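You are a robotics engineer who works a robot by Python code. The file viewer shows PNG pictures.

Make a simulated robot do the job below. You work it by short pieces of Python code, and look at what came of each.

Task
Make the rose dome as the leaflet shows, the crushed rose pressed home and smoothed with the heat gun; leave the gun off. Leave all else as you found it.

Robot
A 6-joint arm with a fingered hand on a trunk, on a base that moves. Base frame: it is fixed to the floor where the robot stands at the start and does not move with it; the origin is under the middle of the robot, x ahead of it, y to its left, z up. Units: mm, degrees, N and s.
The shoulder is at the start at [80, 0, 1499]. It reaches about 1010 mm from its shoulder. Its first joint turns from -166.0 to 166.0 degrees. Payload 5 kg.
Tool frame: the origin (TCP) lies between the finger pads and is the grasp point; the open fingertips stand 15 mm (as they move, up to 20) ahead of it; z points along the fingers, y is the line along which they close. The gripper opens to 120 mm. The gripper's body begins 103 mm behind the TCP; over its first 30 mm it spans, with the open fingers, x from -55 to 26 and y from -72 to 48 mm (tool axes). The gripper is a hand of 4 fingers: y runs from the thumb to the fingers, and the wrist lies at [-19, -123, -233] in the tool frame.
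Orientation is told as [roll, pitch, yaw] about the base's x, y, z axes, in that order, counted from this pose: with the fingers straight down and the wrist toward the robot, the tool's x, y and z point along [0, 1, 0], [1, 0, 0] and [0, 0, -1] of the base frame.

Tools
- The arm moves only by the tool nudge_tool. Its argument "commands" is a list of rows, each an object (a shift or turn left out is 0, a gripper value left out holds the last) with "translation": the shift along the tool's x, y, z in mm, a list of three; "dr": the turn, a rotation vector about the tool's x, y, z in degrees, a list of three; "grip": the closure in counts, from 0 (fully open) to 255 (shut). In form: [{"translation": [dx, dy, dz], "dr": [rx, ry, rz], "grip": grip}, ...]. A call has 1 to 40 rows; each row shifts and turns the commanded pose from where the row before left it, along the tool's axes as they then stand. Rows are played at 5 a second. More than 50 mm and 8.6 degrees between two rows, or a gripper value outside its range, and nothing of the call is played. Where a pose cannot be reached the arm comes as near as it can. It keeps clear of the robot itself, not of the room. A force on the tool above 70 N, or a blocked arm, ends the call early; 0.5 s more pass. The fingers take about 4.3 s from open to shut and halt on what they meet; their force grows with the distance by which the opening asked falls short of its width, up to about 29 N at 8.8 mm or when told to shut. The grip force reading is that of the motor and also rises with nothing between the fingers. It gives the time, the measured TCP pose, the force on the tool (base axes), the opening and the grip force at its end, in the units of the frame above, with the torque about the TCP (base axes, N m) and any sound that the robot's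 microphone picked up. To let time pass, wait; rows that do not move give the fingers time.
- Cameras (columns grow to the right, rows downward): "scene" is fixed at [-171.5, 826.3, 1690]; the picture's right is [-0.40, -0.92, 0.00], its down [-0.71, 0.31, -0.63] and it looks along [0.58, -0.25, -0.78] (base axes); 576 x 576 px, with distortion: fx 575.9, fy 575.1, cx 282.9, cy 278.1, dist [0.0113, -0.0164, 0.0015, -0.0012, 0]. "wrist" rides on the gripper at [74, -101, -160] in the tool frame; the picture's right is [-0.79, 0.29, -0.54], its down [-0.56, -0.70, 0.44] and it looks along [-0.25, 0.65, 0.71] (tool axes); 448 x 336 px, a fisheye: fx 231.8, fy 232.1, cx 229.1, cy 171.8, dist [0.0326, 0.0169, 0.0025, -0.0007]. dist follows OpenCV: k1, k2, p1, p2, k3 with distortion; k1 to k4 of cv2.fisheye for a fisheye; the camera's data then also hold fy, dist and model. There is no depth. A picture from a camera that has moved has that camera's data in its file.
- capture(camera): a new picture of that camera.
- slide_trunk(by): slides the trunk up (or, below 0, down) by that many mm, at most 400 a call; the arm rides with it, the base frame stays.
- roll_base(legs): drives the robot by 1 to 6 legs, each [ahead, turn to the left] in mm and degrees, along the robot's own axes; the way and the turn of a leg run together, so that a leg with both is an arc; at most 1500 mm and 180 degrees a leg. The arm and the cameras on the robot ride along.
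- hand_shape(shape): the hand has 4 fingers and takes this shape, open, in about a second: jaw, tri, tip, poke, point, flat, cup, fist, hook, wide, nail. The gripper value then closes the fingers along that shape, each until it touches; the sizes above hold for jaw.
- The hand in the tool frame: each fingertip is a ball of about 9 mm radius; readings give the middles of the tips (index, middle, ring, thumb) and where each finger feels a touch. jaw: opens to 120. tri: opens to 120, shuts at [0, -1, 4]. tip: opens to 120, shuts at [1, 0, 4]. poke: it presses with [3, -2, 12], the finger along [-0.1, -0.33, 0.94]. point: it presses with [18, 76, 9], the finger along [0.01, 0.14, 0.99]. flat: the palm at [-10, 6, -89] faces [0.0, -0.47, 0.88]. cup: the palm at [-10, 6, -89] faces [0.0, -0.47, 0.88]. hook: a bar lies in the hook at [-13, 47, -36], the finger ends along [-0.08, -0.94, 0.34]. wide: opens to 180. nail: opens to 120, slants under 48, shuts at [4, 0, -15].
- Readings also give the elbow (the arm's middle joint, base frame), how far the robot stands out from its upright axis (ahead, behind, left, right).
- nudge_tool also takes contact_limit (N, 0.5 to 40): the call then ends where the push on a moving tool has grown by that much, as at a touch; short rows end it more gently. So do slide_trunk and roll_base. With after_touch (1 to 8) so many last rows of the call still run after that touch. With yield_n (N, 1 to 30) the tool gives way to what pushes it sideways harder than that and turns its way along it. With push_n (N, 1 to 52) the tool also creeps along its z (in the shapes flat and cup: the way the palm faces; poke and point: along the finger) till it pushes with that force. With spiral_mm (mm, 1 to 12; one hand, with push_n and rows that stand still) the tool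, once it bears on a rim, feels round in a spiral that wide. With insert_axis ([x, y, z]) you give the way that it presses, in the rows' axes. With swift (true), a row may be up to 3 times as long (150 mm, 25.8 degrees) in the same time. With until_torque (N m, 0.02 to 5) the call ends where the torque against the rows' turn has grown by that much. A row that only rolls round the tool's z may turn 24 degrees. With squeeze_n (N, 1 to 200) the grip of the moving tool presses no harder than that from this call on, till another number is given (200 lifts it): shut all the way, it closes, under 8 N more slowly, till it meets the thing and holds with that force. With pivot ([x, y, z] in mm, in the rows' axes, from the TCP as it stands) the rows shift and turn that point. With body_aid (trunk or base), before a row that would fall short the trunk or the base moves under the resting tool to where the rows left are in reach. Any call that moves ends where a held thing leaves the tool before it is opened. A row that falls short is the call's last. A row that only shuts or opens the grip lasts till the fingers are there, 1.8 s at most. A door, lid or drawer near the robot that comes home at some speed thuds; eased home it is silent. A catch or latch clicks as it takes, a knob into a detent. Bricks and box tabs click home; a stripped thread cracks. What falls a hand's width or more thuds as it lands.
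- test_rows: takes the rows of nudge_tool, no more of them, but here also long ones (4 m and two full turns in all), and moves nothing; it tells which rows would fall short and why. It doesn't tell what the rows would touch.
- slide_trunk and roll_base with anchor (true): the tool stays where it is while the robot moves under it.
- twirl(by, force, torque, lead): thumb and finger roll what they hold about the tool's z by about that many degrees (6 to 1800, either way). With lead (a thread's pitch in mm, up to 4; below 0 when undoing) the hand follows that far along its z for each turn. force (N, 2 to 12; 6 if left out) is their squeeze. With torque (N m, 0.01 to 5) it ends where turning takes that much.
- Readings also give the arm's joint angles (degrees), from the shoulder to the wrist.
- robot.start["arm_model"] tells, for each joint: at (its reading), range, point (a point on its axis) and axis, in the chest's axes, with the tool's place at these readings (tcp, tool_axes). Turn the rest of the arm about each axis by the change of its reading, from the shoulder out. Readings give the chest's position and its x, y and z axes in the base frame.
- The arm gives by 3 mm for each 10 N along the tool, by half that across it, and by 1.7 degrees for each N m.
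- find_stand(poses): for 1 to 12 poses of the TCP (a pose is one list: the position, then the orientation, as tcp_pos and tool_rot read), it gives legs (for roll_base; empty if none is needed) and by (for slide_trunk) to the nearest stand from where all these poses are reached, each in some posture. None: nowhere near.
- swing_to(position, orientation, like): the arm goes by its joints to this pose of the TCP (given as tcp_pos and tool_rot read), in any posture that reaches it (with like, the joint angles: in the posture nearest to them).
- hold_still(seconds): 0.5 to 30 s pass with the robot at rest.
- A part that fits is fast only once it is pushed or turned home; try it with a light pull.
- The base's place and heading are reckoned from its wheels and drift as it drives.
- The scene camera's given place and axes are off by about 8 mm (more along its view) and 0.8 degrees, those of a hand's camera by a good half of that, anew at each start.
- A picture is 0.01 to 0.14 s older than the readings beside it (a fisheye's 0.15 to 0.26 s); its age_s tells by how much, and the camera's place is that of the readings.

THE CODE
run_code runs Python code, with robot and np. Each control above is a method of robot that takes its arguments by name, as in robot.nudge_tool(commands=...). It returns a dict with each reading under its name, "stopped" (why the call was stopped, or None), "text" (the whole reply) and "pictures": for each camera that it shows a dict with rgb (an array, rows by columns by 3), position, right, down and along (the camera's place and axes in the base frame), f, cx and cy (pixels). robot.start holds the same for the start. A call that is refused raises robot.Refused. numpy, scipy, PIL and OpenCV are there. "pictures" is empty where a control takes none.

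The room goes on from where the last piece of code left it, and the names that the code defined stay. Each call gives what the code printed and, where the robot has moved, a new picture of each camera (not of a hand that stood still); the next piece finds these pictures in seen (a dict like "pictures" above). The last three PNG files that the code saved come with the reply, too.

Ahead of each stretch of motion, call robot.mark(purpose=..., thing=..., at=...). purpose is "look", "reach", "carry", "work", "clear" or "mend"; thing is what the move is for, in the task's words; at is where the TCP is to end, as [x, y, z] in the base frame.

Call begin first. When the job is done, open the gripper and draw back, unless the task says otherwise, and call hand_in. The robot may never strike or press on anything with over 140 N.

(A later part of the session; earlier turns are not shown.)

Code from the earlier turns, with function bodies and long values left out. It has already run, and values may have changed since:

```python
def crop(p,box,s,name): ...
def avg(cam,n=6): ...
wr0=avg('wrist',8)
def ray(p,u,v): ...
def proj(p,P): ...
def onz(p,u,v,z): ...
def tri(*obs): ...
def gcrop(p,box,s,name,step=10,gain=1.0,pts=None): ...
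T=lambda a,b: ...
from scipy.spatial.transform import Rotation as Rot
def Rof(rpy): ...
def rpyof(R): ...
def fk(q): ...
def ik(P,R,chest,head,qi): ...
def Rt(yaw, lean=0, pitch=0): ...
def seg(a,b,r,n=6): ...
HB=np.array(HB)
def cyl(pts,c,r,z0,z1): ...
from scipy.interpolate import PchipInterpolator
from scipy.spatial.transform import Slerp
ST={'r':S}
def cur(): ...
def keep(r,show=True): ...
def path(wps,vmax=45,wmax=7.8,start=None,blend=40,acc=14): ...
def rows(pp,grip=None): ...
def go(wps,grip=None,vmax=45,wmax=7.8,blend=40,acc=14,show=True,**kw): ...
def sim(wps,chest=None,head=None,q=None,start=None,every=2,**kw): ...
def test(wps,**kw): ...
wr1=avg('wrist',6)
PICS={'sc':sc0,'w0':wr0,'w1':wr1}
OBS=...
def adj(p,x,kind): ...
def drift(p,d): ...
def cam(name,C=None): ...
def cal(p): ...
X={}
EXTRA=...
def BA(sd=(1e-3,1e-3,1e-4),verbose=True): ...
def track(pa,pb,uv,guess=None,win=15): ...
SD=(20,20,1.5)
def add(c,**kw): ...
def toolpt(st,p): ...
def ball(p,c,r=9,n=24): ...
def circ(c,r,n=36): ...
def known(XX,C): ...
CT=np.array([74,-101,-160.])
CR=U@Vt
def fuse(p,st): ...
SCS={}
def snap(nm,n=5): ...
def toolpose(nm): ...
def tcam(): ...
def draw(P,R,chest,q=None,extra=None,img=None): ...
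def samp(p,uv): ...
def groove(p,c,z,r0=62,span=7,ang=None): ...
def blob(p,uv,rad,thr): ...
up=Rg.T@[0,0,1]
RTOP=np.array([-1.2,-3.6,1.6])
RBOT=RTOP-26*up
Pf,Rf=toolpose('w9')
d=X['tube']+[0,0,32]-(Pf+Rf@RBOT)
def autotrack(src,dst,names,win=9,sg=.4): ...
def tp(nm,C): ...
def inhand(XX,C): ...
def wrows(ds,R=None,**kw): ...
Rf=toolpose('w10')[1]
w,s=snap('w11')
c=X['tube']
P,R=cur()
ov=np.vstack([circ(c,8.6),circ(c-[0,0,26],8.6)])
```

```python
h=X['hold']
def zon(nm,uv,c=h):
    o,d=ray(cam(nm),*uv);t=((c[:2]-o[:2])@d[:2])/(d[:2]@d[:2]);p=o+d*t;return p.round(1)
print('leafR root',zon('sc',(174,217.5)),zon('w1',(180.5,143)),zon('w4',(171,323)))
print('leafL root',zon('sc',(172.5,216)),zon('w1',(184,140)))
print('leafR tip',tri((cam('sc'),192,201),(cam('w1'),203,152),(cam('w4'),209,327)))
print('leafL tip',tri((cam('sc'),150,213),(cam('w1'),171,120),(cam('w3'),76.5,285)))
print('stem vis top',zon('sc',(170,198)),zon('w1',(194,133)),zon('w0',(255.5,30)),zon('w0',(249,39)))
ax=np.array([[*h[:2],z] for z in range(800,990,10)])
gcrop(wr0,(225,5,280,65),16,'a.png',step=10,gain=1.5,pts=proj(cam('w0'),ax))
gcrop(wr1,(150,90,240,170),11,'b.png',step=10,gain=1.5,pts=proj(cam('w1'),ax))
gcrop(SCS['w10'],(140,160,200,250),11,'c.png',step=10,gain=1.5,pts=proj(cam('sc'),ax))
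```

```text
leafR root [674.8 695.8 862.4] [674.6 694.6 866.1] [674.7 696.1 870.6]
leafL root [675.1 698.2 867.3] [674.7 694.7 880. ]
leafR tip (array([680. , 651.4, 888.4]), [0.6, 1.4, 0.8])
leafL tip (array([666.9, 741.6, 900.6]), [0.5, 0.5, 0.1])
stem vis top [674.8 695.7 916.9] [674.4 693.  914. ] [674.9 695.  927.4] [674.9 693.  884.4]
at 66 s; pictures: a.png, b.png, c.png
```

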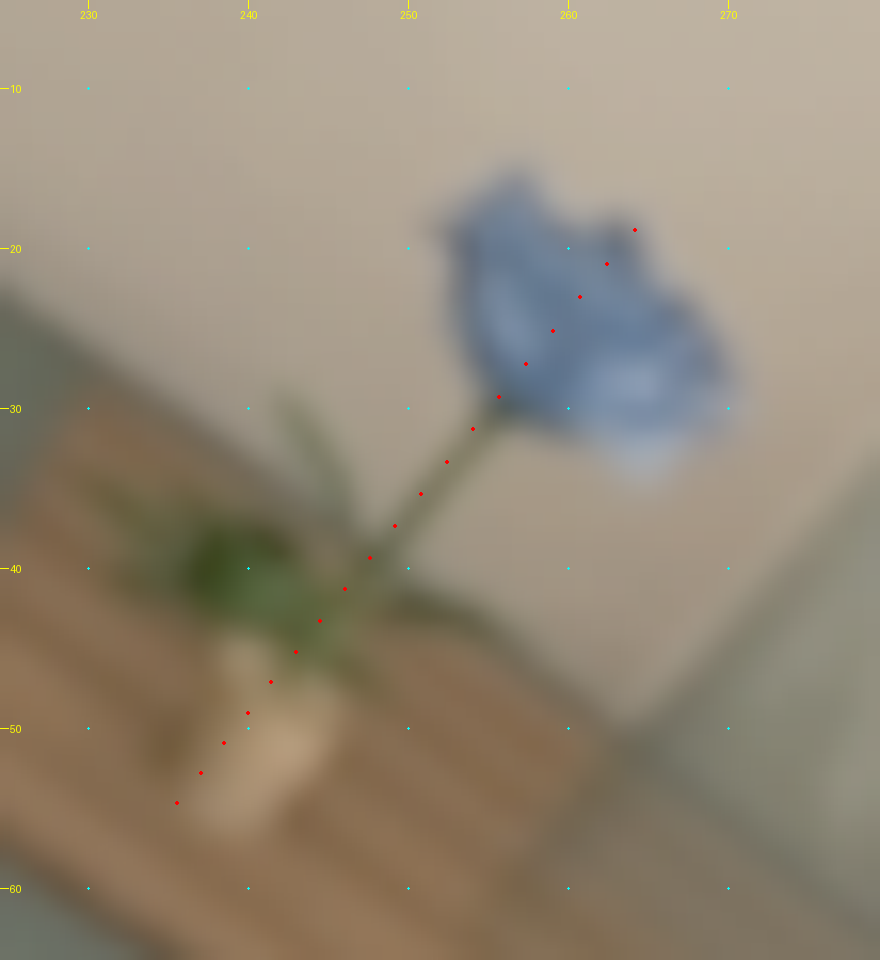

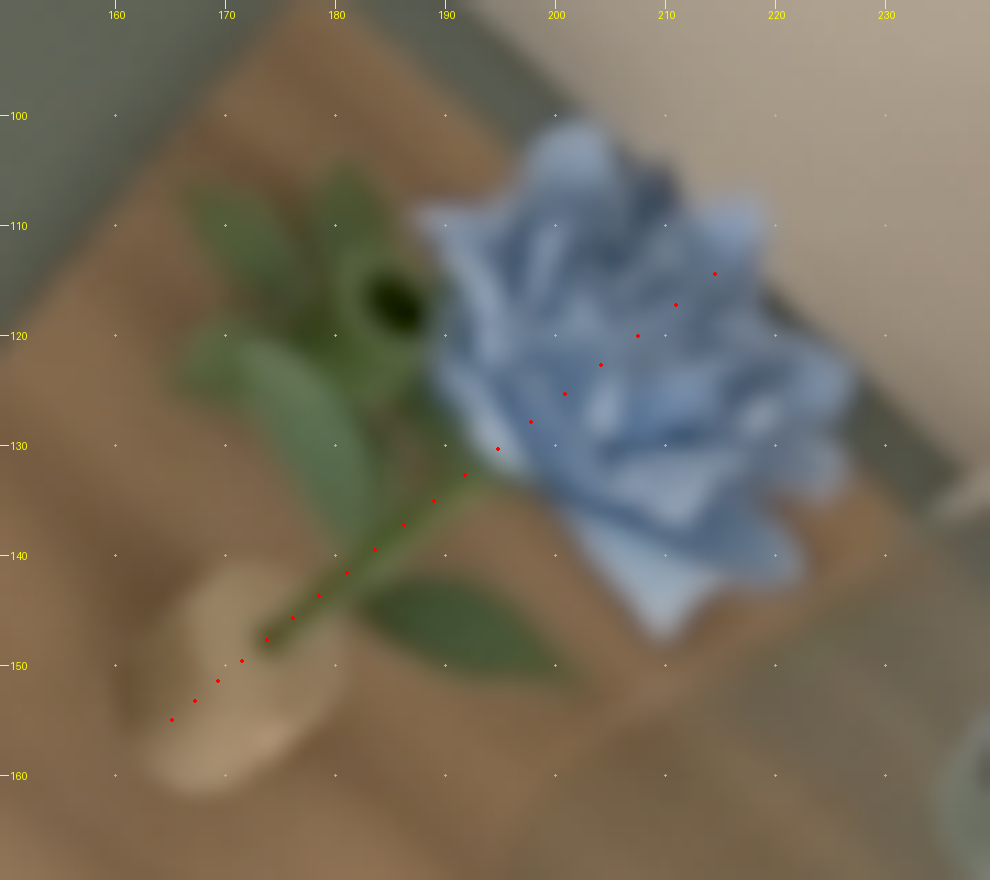

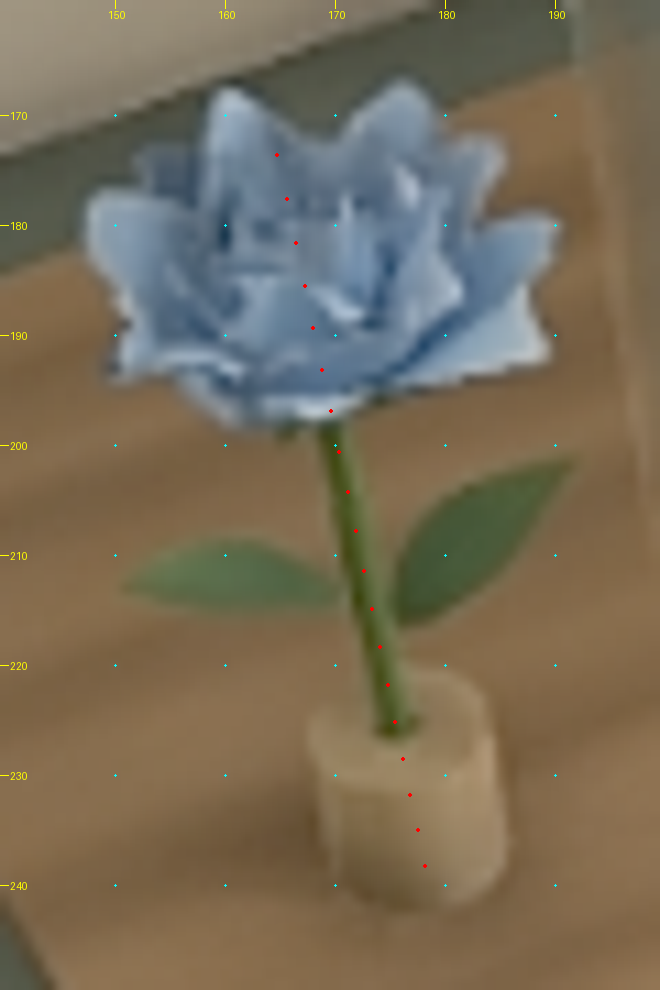

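```python
def Rs(psi,tau): return Rt(psi-90,-(90-tau))
RS=Rs(22,8);print(RS.round(2))
G=np.array([675,695.3,908.])
P,R=cur()
def mid(Ra,Rb,t): return Slerp([0,1],Rot.from_matrix([Ra,Rb]))(t).as_matrix()
A=[(P+[-3,0,70],R),((560,300,980),mid(R,RS,.45)),((560,560,950),mid(R,RS,.92)),(G-RS[:,2]*95,RS)]
q,e=sim(A,blend=70)
def clear(wps,obs,start=None,**kw):
    pp=path(wps,start=start,**kw);out={}
    for P,R in pp:
        W=HB[:,:3]@R.T+P
        for n,(c,r_,z0,z1) in obs.items(): out[n]=min(out.get(n,999),round((cyl(W,c,r_,z0,z1)-HB[:,3]).min()))
    print(out)
OB={'dome':((730,562),64,800,1060),'table':((600,450),900,0,800),'gunrear':((505,785),25,800,850)}
clear(A,OB,blend=70);test(A,blend=70)
B=[(G,RS),(G+[0,0,70],RS),((575,620,990),Rs(24,8)),((560,380,1000),Rs(33,8)),((616,124,985),Rs(45,8)),((616,124,920),Rs(45,8))]
sim(B,q=q,start=e,every=3);clear(B,OB,start=e)
print(robot.test_rows(commands=rows(path(A+B,vmax=90,wmax=16,acc=90)))['text'])
```

```text
[[ 0.13  0.37  0.92]
 [ 0.05 -0.93  0.37]
 [ 0.99  0.   -0.14]]
0 [618. 125. 848.] q [ 40.   2. 101.  25. -68. -73.] err 0.0 elbow [ 191.  317. 1025.] wrist [ 474.  130. 1069.]
2 [617. 125. 889.] q [ 40.   3. 107.  24. -75. -70.] err 0.0 elbow [ 196.  313. 1026.] wrist [ 472.  130. 1110.]
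4 [606. 155. 928.] q [ 40.   1. 115.  28. -79. -60.] err 0.0 elbow [ 184.  321. 1024.] wrist [ 450.  141. 1141.]
6 [592. 200. 944.] q [ 40.  -4. 121.  33. -75. -46.] err 0.0 elbow [ 150.  343. 1021.] wrist [ 417.  163. 1139.]
8 [577. 245. 961.] q [ 39. -11. 126.  37. -69. -34.] err 0.0 elbow [ 110.  370. 1023.] wrist [ 382.  193. 1131.]
10 [564. 293. 974.] q [ 35. -19. 130.  39. -58. -21.] err 0.0 elbow [  60.  394. 1033.] wrist [ 350.  233. 1116.]
12 [560. 351. 974.] q [ 23. -27. 129.  33. -38.  -1.] err 0.0 elbow [   1.  389. 1049.] wrist [ 327.  294. 1085.]
14 [560. 416. 967.] q [ -1. -30. 125. -19. -20.  65.] err 0.0 elbow [ -26.  326. 1059.] wrist [ 313.  369. 1047.]
16 [560. 480. 959.] q [-27. -27. 117. -73. -39. 136.] err 0.0 elbow [  19.  265. 1049.] wrist [ 303.  453. 1012.]
18 [561. 546. 951.] q [-45. -18. 106. -82. -61. 161.] err 0.0 elbow [  89.  279. 1031.] wrist [299. 544. 980.]
20 [577. 621. 932.] q [-53.  -5.  92. -83. -73. 172.] err 9.4 elbow [ 144.  348. 1021.] wrist [315. 638. 960.]
21 [584. 647. 925.] q [-54.  -1.  88. -81. -75. 172.] err 23.2 elbow [ 158.  373. 1022.] wrist [324. 667. 965.]
22 [588. 660. 921.] q [-55.   1.  87. -81. -76. 172.] err 30.6 elbow [ 165.  385. 1023.] wrist [328. 681. 968.]
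{'dome': 71, 'table': 45, 'gunrear': 86}
would fall short: row 10, 11, 12, 13, 14, 15, 16, 17, 18, 19, 20, 21, 22 (row 10: the arm would meet the robot's body; short by 15.0 mm and 5.0 degrees; another posture of the arm reaches the last pose; with body_aid the robot looks for a place from which the rows are in reach)
fingertips at the last pose, as now bent (base frame): [[597.0, 647.0, 919.0], [523.0, 639.0, 916.0], [510.0, 638.0, 896.0], [579.0, 686.0, 918.0]]
0 [588. 660. 921.] q [-55.   1.  87. -81. -76. 172.] err 30.6 elbow [ 165.  385. 1023.] wrist [328. 681. 968.]
1 [600. 665. 919.] q [-53.   2.  85. -81. -74. 172.] err 31.6 elbow [ 170.  394. 1025.] wrist [340. 685. 967.]
2 [625. 675. 916.] q [-51.   5.  81. -80. -72. 172.] err 34.1 elbow [ 183.  410. 1028.] wrist [364. 693. 966.]
3 [659. 689. 914.] q [-48.   9.  76. -80. -68. 172.] err 37.1 elbow [ 203.  431. 1034.] wrist [398. 705. 968.]
4 [675. 695. 938.] q [-47.  11.  76. -81. -68. 172.] err 26.4 elbow [ 213.  442. 1038.] wrist [412. 713. 980.]
5 [667. 689. 972.] q [-48.  10.  79. -82. -70. 172.] err 8.5 elbow [ 207.  436. 1036.] wrist [404. 713. 994.]
6 [638. 667. 982.] q [-50.   5.  86. -83. -71. 172.] err 0.0 elbow [ 184.  408. 1028.] wrist [375. 690. 996.]
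9 [572. 568. 992.] q [-48. -14. 107. -82. -66. 169.] err 0.0 elbow [ 109.  299. 1025.] wrist [ 308.  577. 1005.]
12 [564. 438. 998.] q [-20. -29. 118. -80. -33. 167.] err 0.0 elbow [  -4.  275. 1056.] wrist [ 300.  424. 1011.]
15 [575. 310. 996.] q [ 31. -27. 117.  75. -24.   9.] err 0.0 elbow [   5.  410. 1050.] wrist [ 315.  271. 1009.]
18 [603. 182. 988.] q [ 55. -10. 103.  80. -54.   4.] err 0.0 elbow [ 122.  372. 1022.] wrist [ 348.  116. 1002.]
21 [616. 124. 934.] q [ 60.   0.  83.  86. -61.  -9.] err 0.0 elbow [ 167.  315. 1023.] wrist [364.  46. 947.]
22 [616. 124. 920.] q [ 60.   1.  81.  88. -61. -11.] err 0.0 elbow [ 169.  312. 1023.] wrist [364.  46. 933.]
{'dome': 20, 'table': 67, 'gunrear': 57}
would fall short: row 5, 6, 7, 8, 9, 10, 11, 12, 13, 14, 15, 16, 17, 18 (row 5: the arm would meet the robot's body; short by 41.0 mm and 12.0 degrees; another posture of the arm reaches the last pose; with body_aid the robot looks for a place from which the rows are in reach)
fingertips at the last pose, as now bent (base frame): [[633.0, 116.0, 920.0], [567.0, 80.0, 917.0], [556.0, 74.0, 897.0], [601.0, 145.0, 919.0]]
at 66 s; pictures: scene, wrist
```

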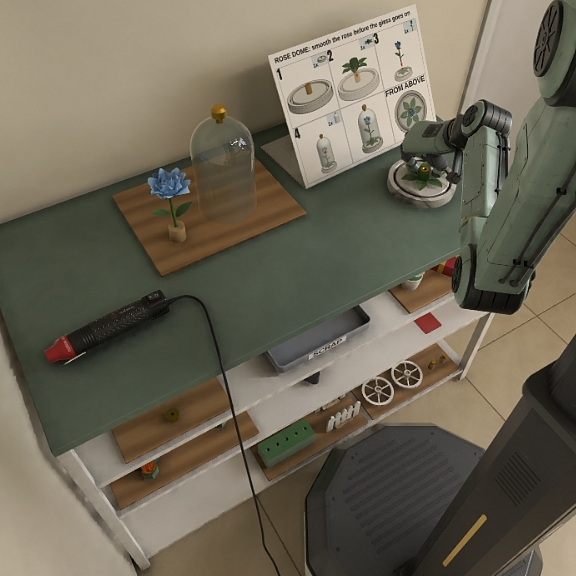

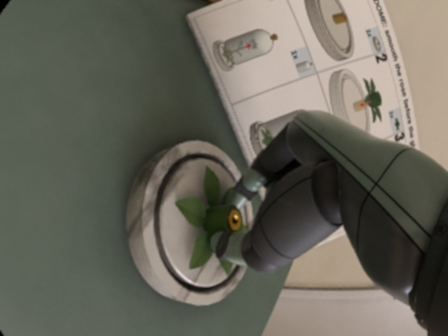

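```python
from scipy.interpolate import CubicSpline
def chestnow(): r=ST['r'];return np.array(r['chest position']),r['robot x, y, heading'][2]
def fkw(q,chest=None):
    c,h=chestnow();c=c if chest is None else chest;Rc=Rot.from_euler('z',h,degrees=True).as_matrix();p,R,_=fk(q);return Rc@p+c,Rc@R
def ikn(P,R,qi=None): return ik(P,R,*chestnow(),ST['r']['joint angles'] if qi is None else qi)
def resample(poses,vmax=45,wmax=7.8,acc=14):
    s=[0]
    for (Pa,Ra),(Pb,Rb) in zip(poses[:-1],poses[1:]):
        s.append(s[-1]+max(np.linalg.norm(Pb-Pa),np.degrees(Rot.from_matrix(Ra.T@Rb).magnitude())*vmax/wmax,1e-6))
    s=np.array(s);n=1
    while True:
        v=np.array([min(vmax,acc*(i+1),acc*(n-i)) for i in range(n)],float)
        if v.sum()>=s[-1]:break
        n+=1
    ts=np.r_[0,np.minimum(np.cumsum(v)*s[-1]/v.sum(),s[-1])];Ps=np.array([p for p,_ in poses]);sl=Slerp(s,Rot.from_matrix([r for _,r in poses]))
    return [(np.array([np.interp(t,s,Ps[:,k]) for k in range(3)]),sl(t).as_matrix()) for t in ts],np.interp(ts,s,np.linspace(0,1,len(s)))
def clearpp(pp,obs):
    out={}
    for P,R in pp:
        W=HB[:,:3]@R.T+P
        for n,(c,r_,z0,z1) in obs.items(): out[n]=min(out.get(n,999),round((cyl(W,c,r_,z0,z1)-HB[:,3]).min()))
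        a,b,c_=X['lBL'],X['lBR'],X['lTL'];u=b-a;v=c_-a
        D=W-a;q=a+np.outer(np.clip(D@u/(u@u),0,1),u)+np.outer(np.clip(D@v/(v@v),0,1),v)
        out['leaflet']=min(out.get('leaflet',999),round((np.linalg.norm(W-q,axis=1)-HB[:,3]).min()))
    print(out)
P,R=cur()
PRE=G-RS[:,2]*95
qa=ikn(P+[0,0,60],R)[0];qe=ikn(PRE,RS,[-55,0,0,87,98,76,0])[0];print(qa.round(),qe.round())
Q=np.array([qa,[34,-5,0,112,68,-35,-35],[20,-10,0,104,92,18,-8],[-20,-10,0,97,98,70,0],qe])
sp=PchipInterpolator([0,.25,.5,.77,1],Q)
pp,ts=resample([fkw(sp(t)) for t in np.linspace(0,1,200)])
for (p_,r_),t in zip(pp,ts):print(p_.round(),sp(t).round())
OB['base']=((616,124),80,800,850)
clearpp(pp,OB)
print(len(pp),robot.test_rows(commands=rows([(P,R)]+pp))['text'])
```

```text
[ 40.   4.   0. 110.  24. -78. -69.] [-55.   2.   0.  79.  94.  76.   3.]
[618. 125. 908.] [ 40.   4.   0. 110.  24. -78. -69.]
[623. 132. 911.] [ 40.   4.   0. 110.  25. -76. -68.]
[632. 145. 917.] [ 40.   3.   0. 110.  28. -74. -65.]
[644. 163. 929.] [ 39.   2.   0. 111.  33. -71. -62.]
[656. 182. 942.] [ 39.   1.   0. 111.  38. -67. -59.]
[666. 199. 958.] [ 38.   0.   0. 111.  43. -63. -55.]
[675. 215. 974.] [ 38.  -1.   0. 112.  47. -59. -52.]
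[682. 227. 991.] [ 37.  -2.   0. 112.  51. -55. -49.]
[ 689.  237. 1008.] [ 37.  -2.   0. 112.  56. -51. -46.]
[ 694.  244. 1025.] [ 36.  -3.   0. 112.  60. -46. -43.]
[ 698.  248. 1042.] [ 35.  -4.   0. 112.  63. -42. -39.]
[ 701.  248. 1058.] [ 34.  -5.   0. 112.  67. -37. -36.]
[ 703.  246. 1073.] [ 33.  -5.   0. 112.  70. -32. -33.]
[ 704.  241. 1083.] [ 32.  -6.   0. 112.  73. -27. -30.]
[ 704.  234. 1088.] [ 31.  -7.   0. 111.  76. -22. -27.]
[ 703.  226. 1090.] [ 30.  -7.   0. 110.  79. -16. -23.]
[ 702.  217. 1087.] [ 29.  -8.   0. 109.  82. -11. -20.]
[ 700.  206. 1080.] [ 27.  -9.   0. 108.  85.  -5. -17.]
[ 697.  196. 1070.] [ 26.  -9.   0. 107.  87.   2. -14.]
[ 693.  185. 1055.] [ 23. -10.   0. 106.  90.   9. -11.]
[ 687.  177. 1039.] [ 20. -10.   0. 104.  92.  17.  -8.]
[ 681.  178. 1021.] [ 15. -10.   0. 103.  94.  29.  -6.]
[669. 201. 998.] [  6. -10.   0. 101.  96.  44.  -4.]
[656. 239. 979.] [ -3. -10.   0. 100.  97.  57.  -2.]
[644. 278. 964.] [-11. -10.   0.  99.  98.  65.  -1.]
[635. 320. 950.] [-18. -10.   0.  97.  98.  69.  -0.]
[630. 362. 939.] [-24. -10.   0.  96.  98.  71.   0.]
[628. 406. 931.] [-29.  -9.   0.  94.  98.  73.   1.]
[626. 449. 926.] [-34.  -7.   0.  91.  97.  74.   1.]
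[623. 493. 923.] [-39.  -5.   0.  89.  97.  75.   2.]
[618. 537. 921.] [-44.  -3.   0.  86.  96.  75.   2.]
[610. 581. 921.] [-48.  -1.   0.  84.  96.  76.   2.]
[600. 621. 921.] [-52.   0.   0.  81.  95.  76.   3.]
[592. 647. 921.] [-54.   2.   0.  80.  95.  76.   3.]
[588. 660. 921.] [-55.   2.   0.  79.  94.  76.   3.]
{'dome': 49, 'table': 73, 'gunrear': 86, 'base': 55, 'leaflet': 120}
35 every row is in reach
fingertips at the last pose, as now bent (base frame): [[597.0, 647.0, 920.0], [522.0, 639.0, 916.0], [510.0, 638.0, 896.0], [579.0, 685.0, 918.0]]
at 66 s; pictures: scene, wrist
```

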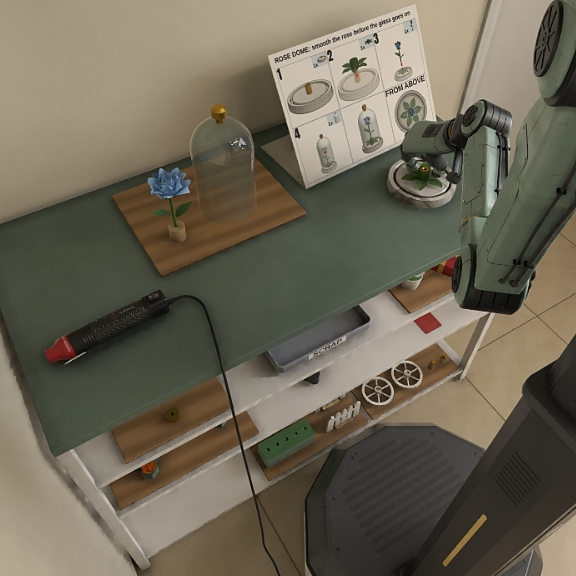

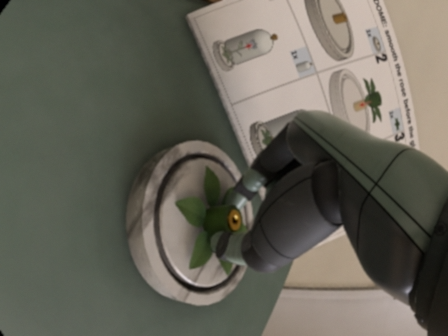

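```python
Q=np.array([qa,[34,-5,0,102,68,-35,-35],[20,-10,0,96,92,18,-8],[-20,-11,0,97,98,72,0],qe])
sp=PchipInterpolator([0,.25,.5,.77,1],Q)
robot.mark(purpose="clear",thing="leaf ring",at=[618,125,908])
keep(robot.nudge_tool(commands=[{'grip':172}]))
P,R=cur()
pp,ts=resample([(P+[0,0,z],R) for z in range(0,60,5)]+[fkw(sp(t)) for t in np.linspace(0,.62,150)])
print([p.round().tolist() for p,_ in pp]);clearpp(pp[4:],OB)
t=robot.test_rows(commands=rows(pp))['text'];print(t)
assert 'every row' in t and 'touch' not in ST['r']['text']
robot.mark(purpose="reach",thing="crushed rose",at=[675,695,908])
r=keep(robot.nudge_tool(commands=rows(pp)))
```

```text
time_s: 67.6 | tcp_pos: [617.2, 125.6, 848.3] | tool_rot: [-23.8, 0.0, 29.9] | force: [-0.5, -0.1, 1.4] | mean force: [-0.4, 0.12, 1.61] | wrist_torque: [0.0, 0.03, 0.0] | finger_gap: 43.1 | grip_force: 8.3 | shape: tip | fingertips: [[0.1, 30.5, 5.1], [-12.5, -5.3, -57.2], [-33.2, -7.5, -65.6], [-0.2, -31.3, 3.2]] | touch: [[4.1, 33.2, 16.2], -, -, [4.5, -35.1, 14.8]] | joint angles: [39.9, 2.2, 0.0, 101.5, 24.9, -68.3, -73.2] | joints allow a turn about the tool's z of: [200.0, -100.0] | robot x, y, heading: [66.5, 341.6, 6.4] | chest position: [65.4, 339.2, 1430.7] | stopped: None
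[[617.0, 126.0, 848.0], [617.0, 126.0, 862.0], [617.0, 126.0, 890.0], [626.0, 137.0, 908.0], [638.0, 159.0, 908.0], [649.0, 180.0, 911.0], [659.0, 199.0, 917.0], [668.0, 215.0, 923.0], [676.0, 228.0, 932.0], [683.0, 239.0, 941.0], [689.0, 246.0, 950.0], [695.0, 249.0, 959.0], [700.0, 250.0, 967.0], [704.0, 247.0, 974.0], [706.0, 241.0, 978.0], [708.0, 234.0, 981.0], [708.0, 226.0, 981.0], [706.0, 216.0, 979.0], [703.0, 206.0, 974.0], [699.0, 195.0, 968.0], [692.0, 185.0, 960.0], [684.0, 177.0, 954.0], [673.0, 179.0, 950.0], [663.0, 190.0, 947.0], [656.0, 200.0, 945.0]]
{'dome': 230, 'table': 96, 'gunrear': 381, 'base': 47, 'leaflet': 100}
every row is in reach
fingertips at the last pose, as now bent (base frame): [[658.0, 171.0, 941.0], [600.0, 215.0, 938.0], [590.0, 220.0, 919.0], [664.0, 231.0, 943.0]]
Traceback (most recent call last):
  File "code34", line 10, in <module>
    assert 'every row' in t and 'touch' not in ST['r']['text']
           ^^^^^^^^^^^^^^^^^^^^^^^^^^^^^^^^^^^^^^^^^^^^^^^^^^^
AssertionError
at 68 s; pictures: scene, wrist
```

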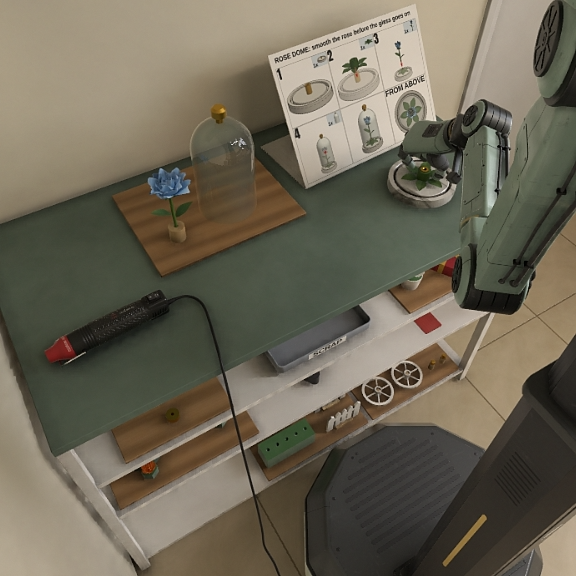

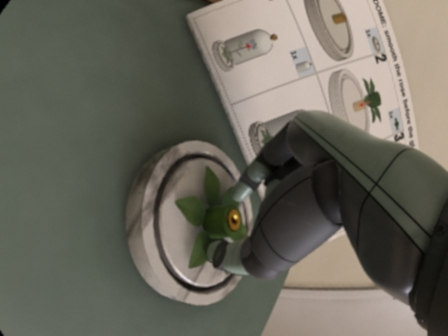

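```python
robot.mark(purpose="reach",thing="crushed rose",at=[675,695,908])
r=keep(robot.nudge_tool(commands=rows(pp)))
if r['joint angles'][5]>20 and not r['stopped']:
    r=keep(robot.hand_shape(shape='tri'))
w,s=snap('w12')
gcrop(s,(340,90,480,220),7,'b.png',step=10,gain=1.4)
```

```text
time_s: 68.2 | tcp_pos: [618.7, 126.3, 877.4] | tool_rot: [-24.0, 0.0, 29.8] | force: [-0.1, 0.2, -0.4] | wrist_torque: [0.02, -0.03, 0.01] | finger_gap: 37.8 | grip_force: 0.1 | shape: tip | fingertips: [[0.1, 30.5, 5.1], [-11.2, -3.7, -57.8], [-33.2, -7.5, -65.6], [0.0, -31.3, 4.7]] | joint angles: [39.9, 2.8, 0.0, 105.7, 24.3, -72.5, -71.2] | joints allow a turn about the tool's z of: [180.0, -80.0] | robot x, y, heading: [66.5, 341.6, 6.4] | chest position: [65.7, 339.3, 1430.7] | stopped in row 2: the held thing left the tool; the commanded pose is now the measured one | stopped: stopped in row 2: the held thing left the tool; the commanded pose is now the measured one
at 68 s; pictures: scene, wrist, b.png
```

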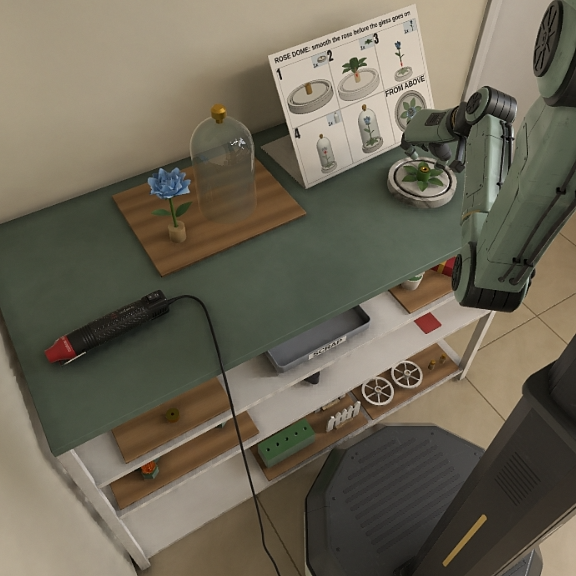

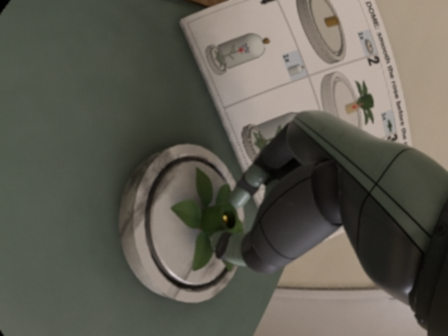

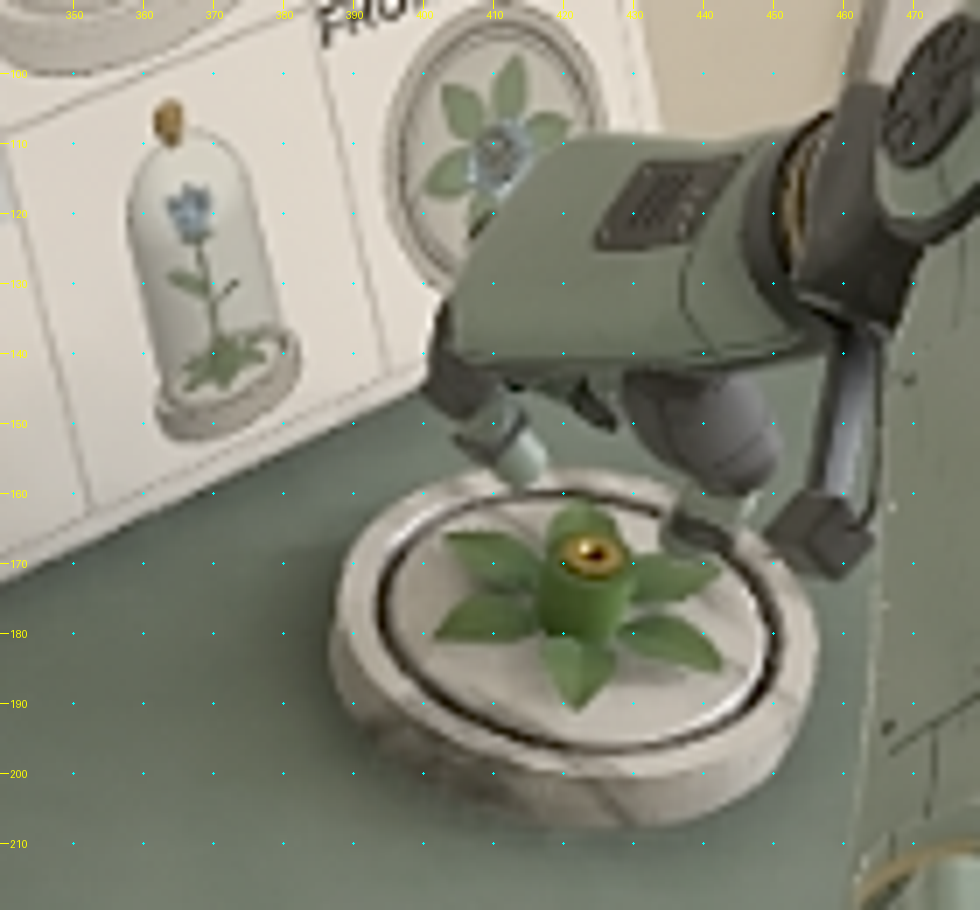

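```python
P,R=cur()
pp,ts=resample([(P+[0,0,z],R) for z in range(0,28,5)]+[fkw(sp(t)) for t in np.linspace(0.002,.62,150)])
t=robot.test_rows(commands=rows(pp))['text'];print(t)
assert 'every row' in t
r=keep(robot.nudge_tool(commands=rows(pp)))
if r['joint angles'][5]>20 and not r['stopped']:
    r=keep(robot.hand_shape(shape='tri'))
w,s=snap('w13')
gcrop(s,(340,90,480,220),7,'b.png',step=10,gain=1.4)
```

```text
every row is in reach
fingertips at the last pose, as now bent (base frame): [[656.0, 169.0, 942.0], [598.0, 211.0, 940.0], [588.0, 219.0, 919.0], [665.0, 231.0, 944.0]]
time_s: 73.5 | tcp_pos: [655.2, 199.3, 944.2] | tool_rot: [82.7, 2.2, -98.6] | force: [-0.5, 0.4, 0.5] | wrist_torque: [0.0, -0.01, -0.06] | finger_gap: 39.0 | grip_force: 0.1 | shape: tip | fingertips: [[1.1, 28.9, 5.3], [-12.1, -3.1, -55.7], [-33.2, -7.5, -65.6], [0.3, -30.0, 4.1]] | joint angles: [4.9, -10.8, 0.0, 96.4, 95.8, 47.1, -3.3] | joints allow a turn about the tool's z of: [60.0, -260.0] | robot x, y, heading: [66.5, 341.6, 6.4] | chest position: [65.8, 339.1, 1430.7] | stopped: None
time_s: 74.4 | tcp_pos: [655.5, 199.4, 944.3] | tool_rot: [82.7, 2.1, -98.5] | force: [0.3, -0.3, 0.3] | wrist_torque: [0.0, -0.01, 0.01] | finger_gap: 115.1 | grip_force: 0.1 | shape: tri | fingertips: [[8.9, 65.5, 6.3], [-12.3, 63.2, 5.2], [-33.2, -7.5, -65.6], [0.2, -68.3, 2.5]] | joint angles: [5.0, -10.8, 0.0, 96.5, 95.7, 46.9, -3.3] | robot x, y, heading: [66.5, 341.6, 6.4] | chest position: [65.8, 339.1, 1430.7] | stopped: None
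at 74 s; pictures: scene, wrist, b.png
```

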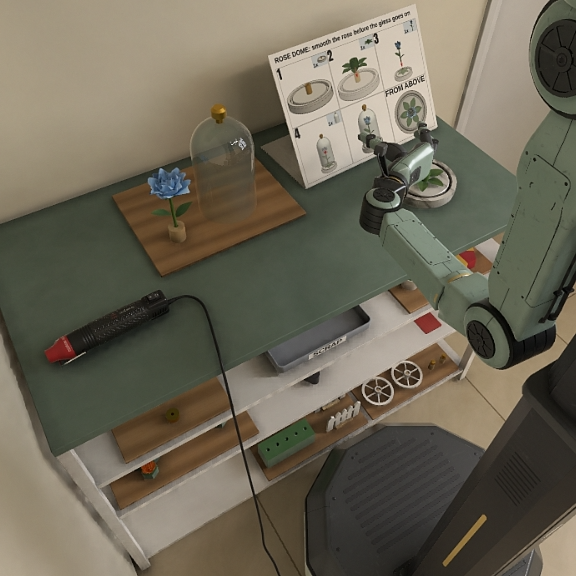

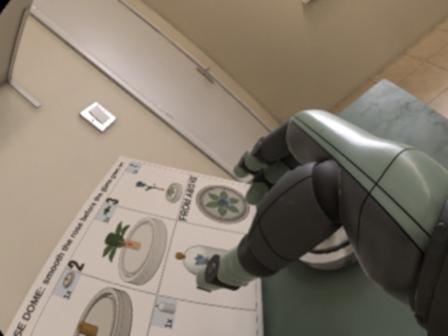

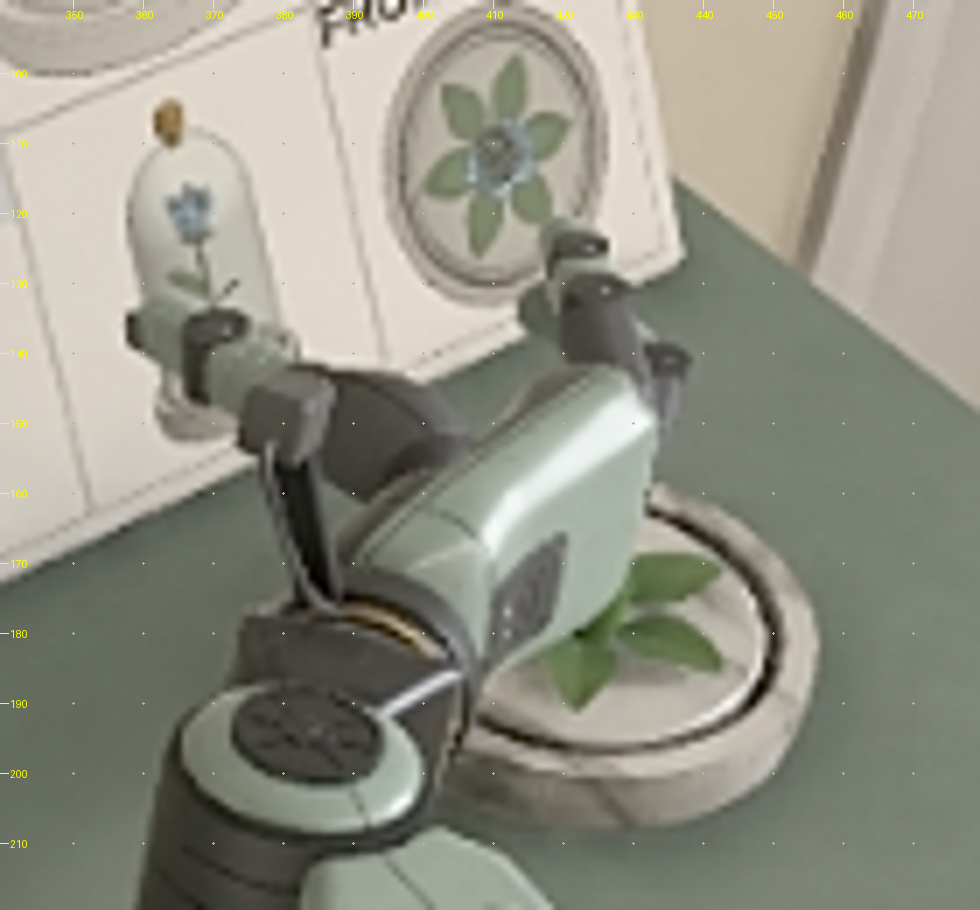

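```python
A=[((622,330,935),Rs(-6,8)),((606,520,925),Rs(10,8)),(PRE,RS)]
sim(A,blend=100,every=3);clearpp(path(A,blend=100),OB)
t=robot.test_rows(commands=rows(path(A,blend=100)))['text'];print(t);assert 'every row' in t
r=go(A,grip=190,blend=100,squeeze_n=20)
w,s=snap('w14')
gcrop(w,(100,130,330,336),5,'a.png',step=10,gain=1.5,pts=proj(cal(w),np.vstack([ax,list(X.values())])))
gcrop(s,(100,150,280,330),6,'b.png',step=10,gain=1.4)
gcrop(PICS['w13'],(0,140,280,336),4,'c.png',step=10,gain=1.,pts=proj(cal(PICS['w13']),list(X.values())))
```

```text
0 [656. 199. 944.] q [  5. -11.  96.  96.  47.  -3.] err 0.0 elbow [ 107.  347. 1024.] wrist [443. 355. 959.]
3 [635. 278. 939.] q [-10. -12.  97.  94.  60.  -1.] err 0.0 elbow [  98.  334. 1025.] wrist [419. 428. 952.]
6 [616. 406. 931.] q [-31. -10.  94.  95.  74.   1.] err 0.0 elbow [ 117.  326. 1024.] wrist [381. 528. 944.]
9 [603. 536. 925.] q [-46.  -5.  87.  95.  77.   2.] err 0.0 elbow [ 146.  349. 1022.] wrist [350. 611. 938.]
12 [590. 647. 922.] q [-55.   1.  80.  95.  77.   3.] err 0.0 elbow [ 168.  389. 1025.] wrist [328. 678. 935.]
13 [588. 660. 921.] q [-56.   2.  79.  94.  76.   3.] err 0.0 elbow [ 171.  395. 1025.] wrist [325. 687. 934.]
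{'dome': 63, 'table': 75, 'gunrear': 86, 'base': 46, 'leaflet': 133}
every row is in reach
fingertips at the last pose, as now bent (base frame): [[620.0, 602.0, 931.0], [616.0, 603.0, 909.0], [521.0, 642.0, 898.0], [566.0, 725.0, 922.0]]
time_s: 77.5 | tcp_pos: [589.3, 661.3, 921.5] | tool_rot: [82.2, 0.4, -68.2] | force: [-0.1, 0.1, -0.8] | wrist_torque: [0.0, -0.03, -0.02] | finger_gap: 29.7 | grip_force: 0.1 | shape: tri | fingertips: [[11.8, 24.2, 4.6], [-11.2, 23.1, 4.7], [-33.2, -8.3, -65.5], [0.2, -25.3, 3.8]] | joint angles: [-55.6, 2.4, 0.0, 78.9, 94.5, 76.7, 3.1] | joints allow a turn about the tool's z of: [90.0, -230.0] | robot x, y, heading: [66.5, 341.6, 6.4] | chest position: [65.8, 339.1, 1430.7] | stopped: None
at 78 s; pictures: scene, wrist, a.png, b.png, c.png
```

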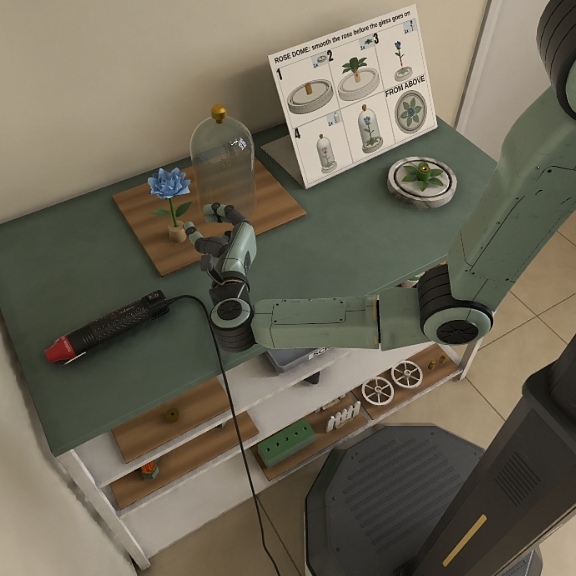

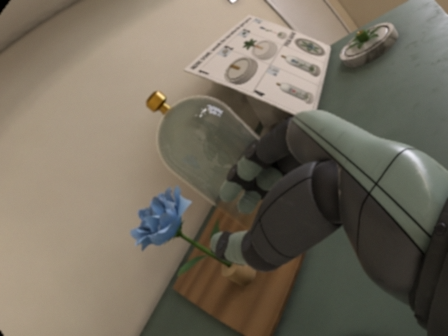

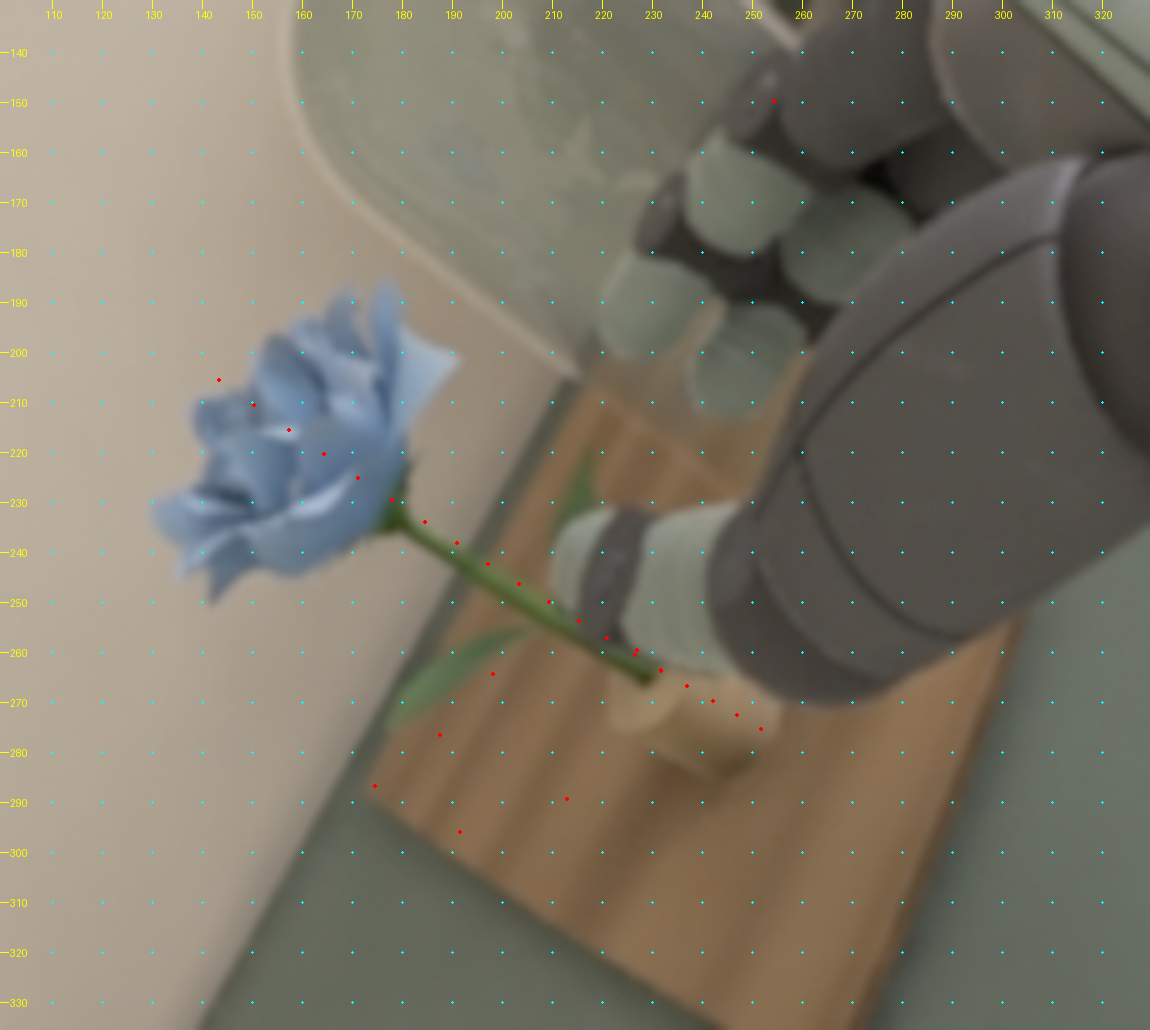

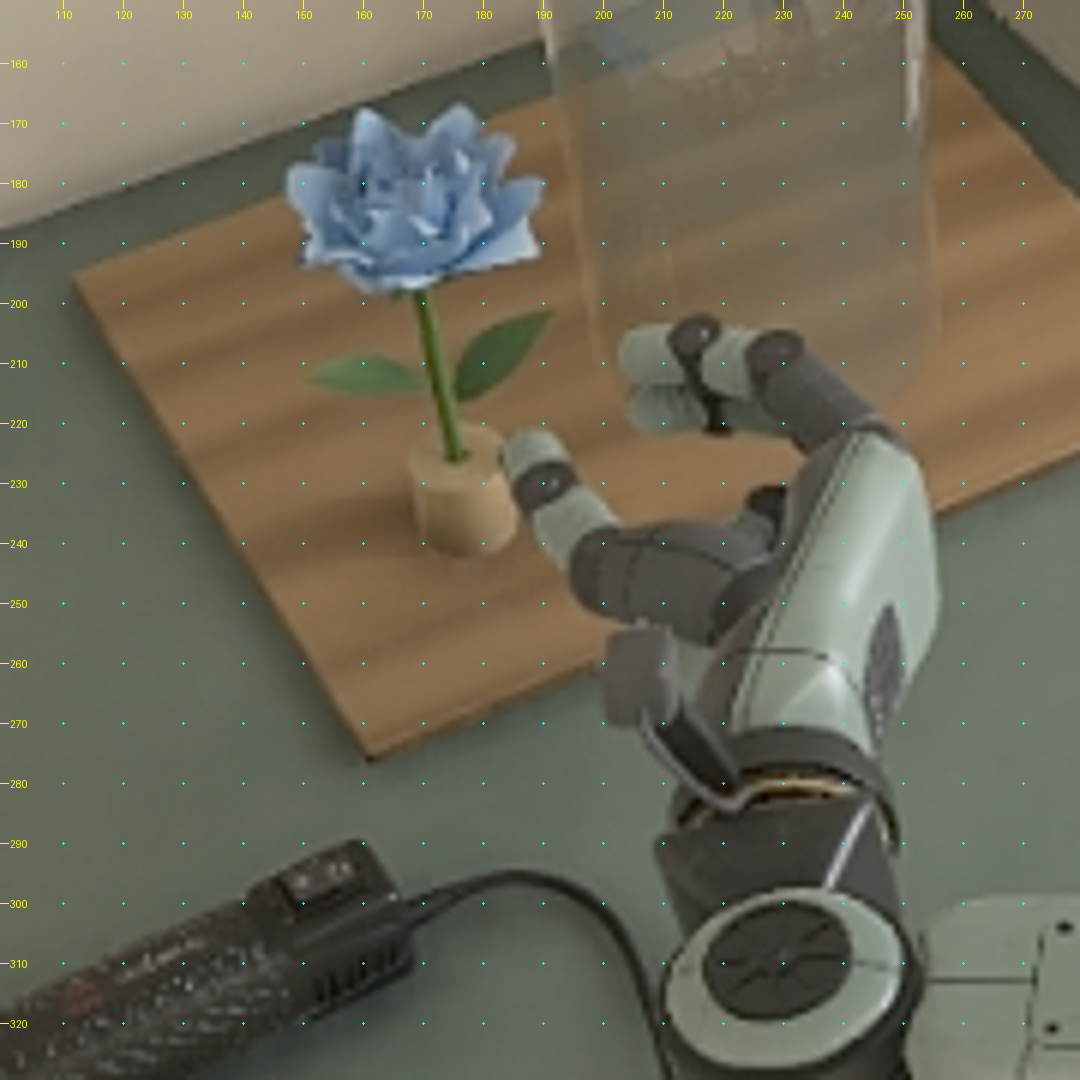

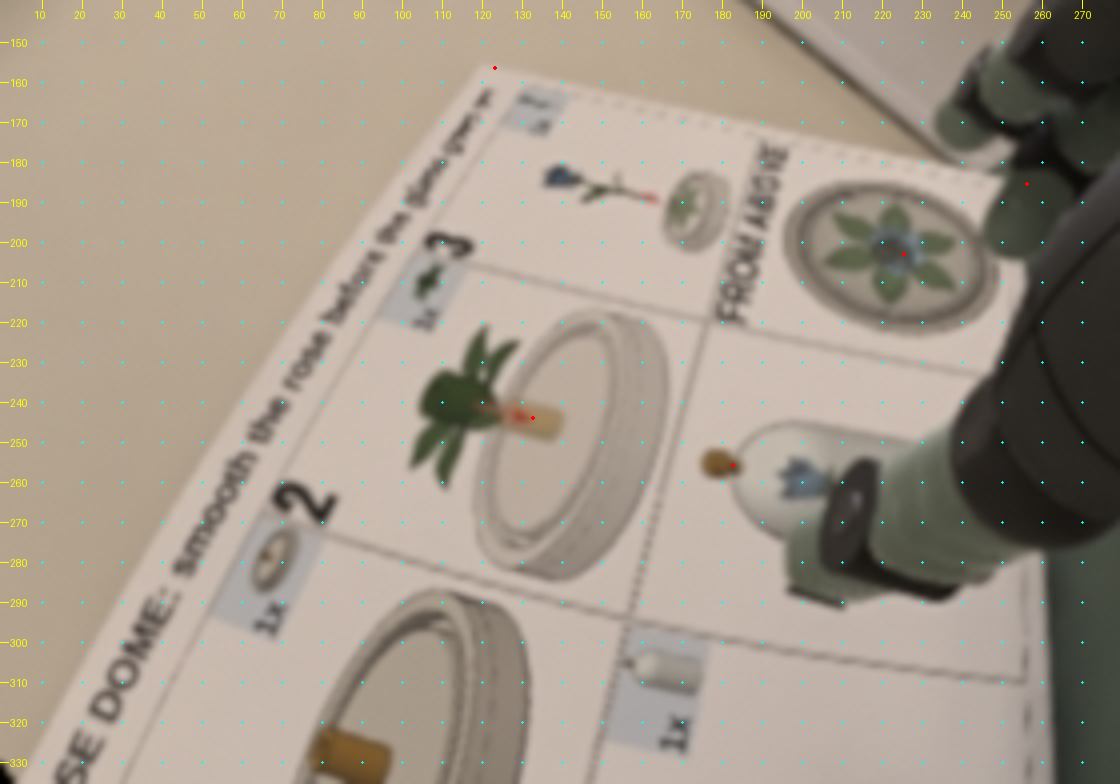

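```python
gcrop(w,(135,0,405,130),4.4,'a.png',step=10,gain=1.2,pts=proj(cal(w),list(X.values())))
gcrop(w,(160,175,270,300),9,'b.png',step=10,gain=1.6,pts=proj(tcam(),np.vstack([ball(tcam(),np.array(t)) for t in ST['r']['fingertips']])))
tps=[toolpt(ST['r'],t) for t in ST['r']['fingertips']]
gcrop(s,(175,190,245,280),11,'c.png',step=10,gain=1.4,pts=proj(cal(s),np.vstack([ball(cal(s),t) for t in tps]+[cal(w)['position']])))
```

```text
at 78 s; pictures: a.png, b.png, c.png
```

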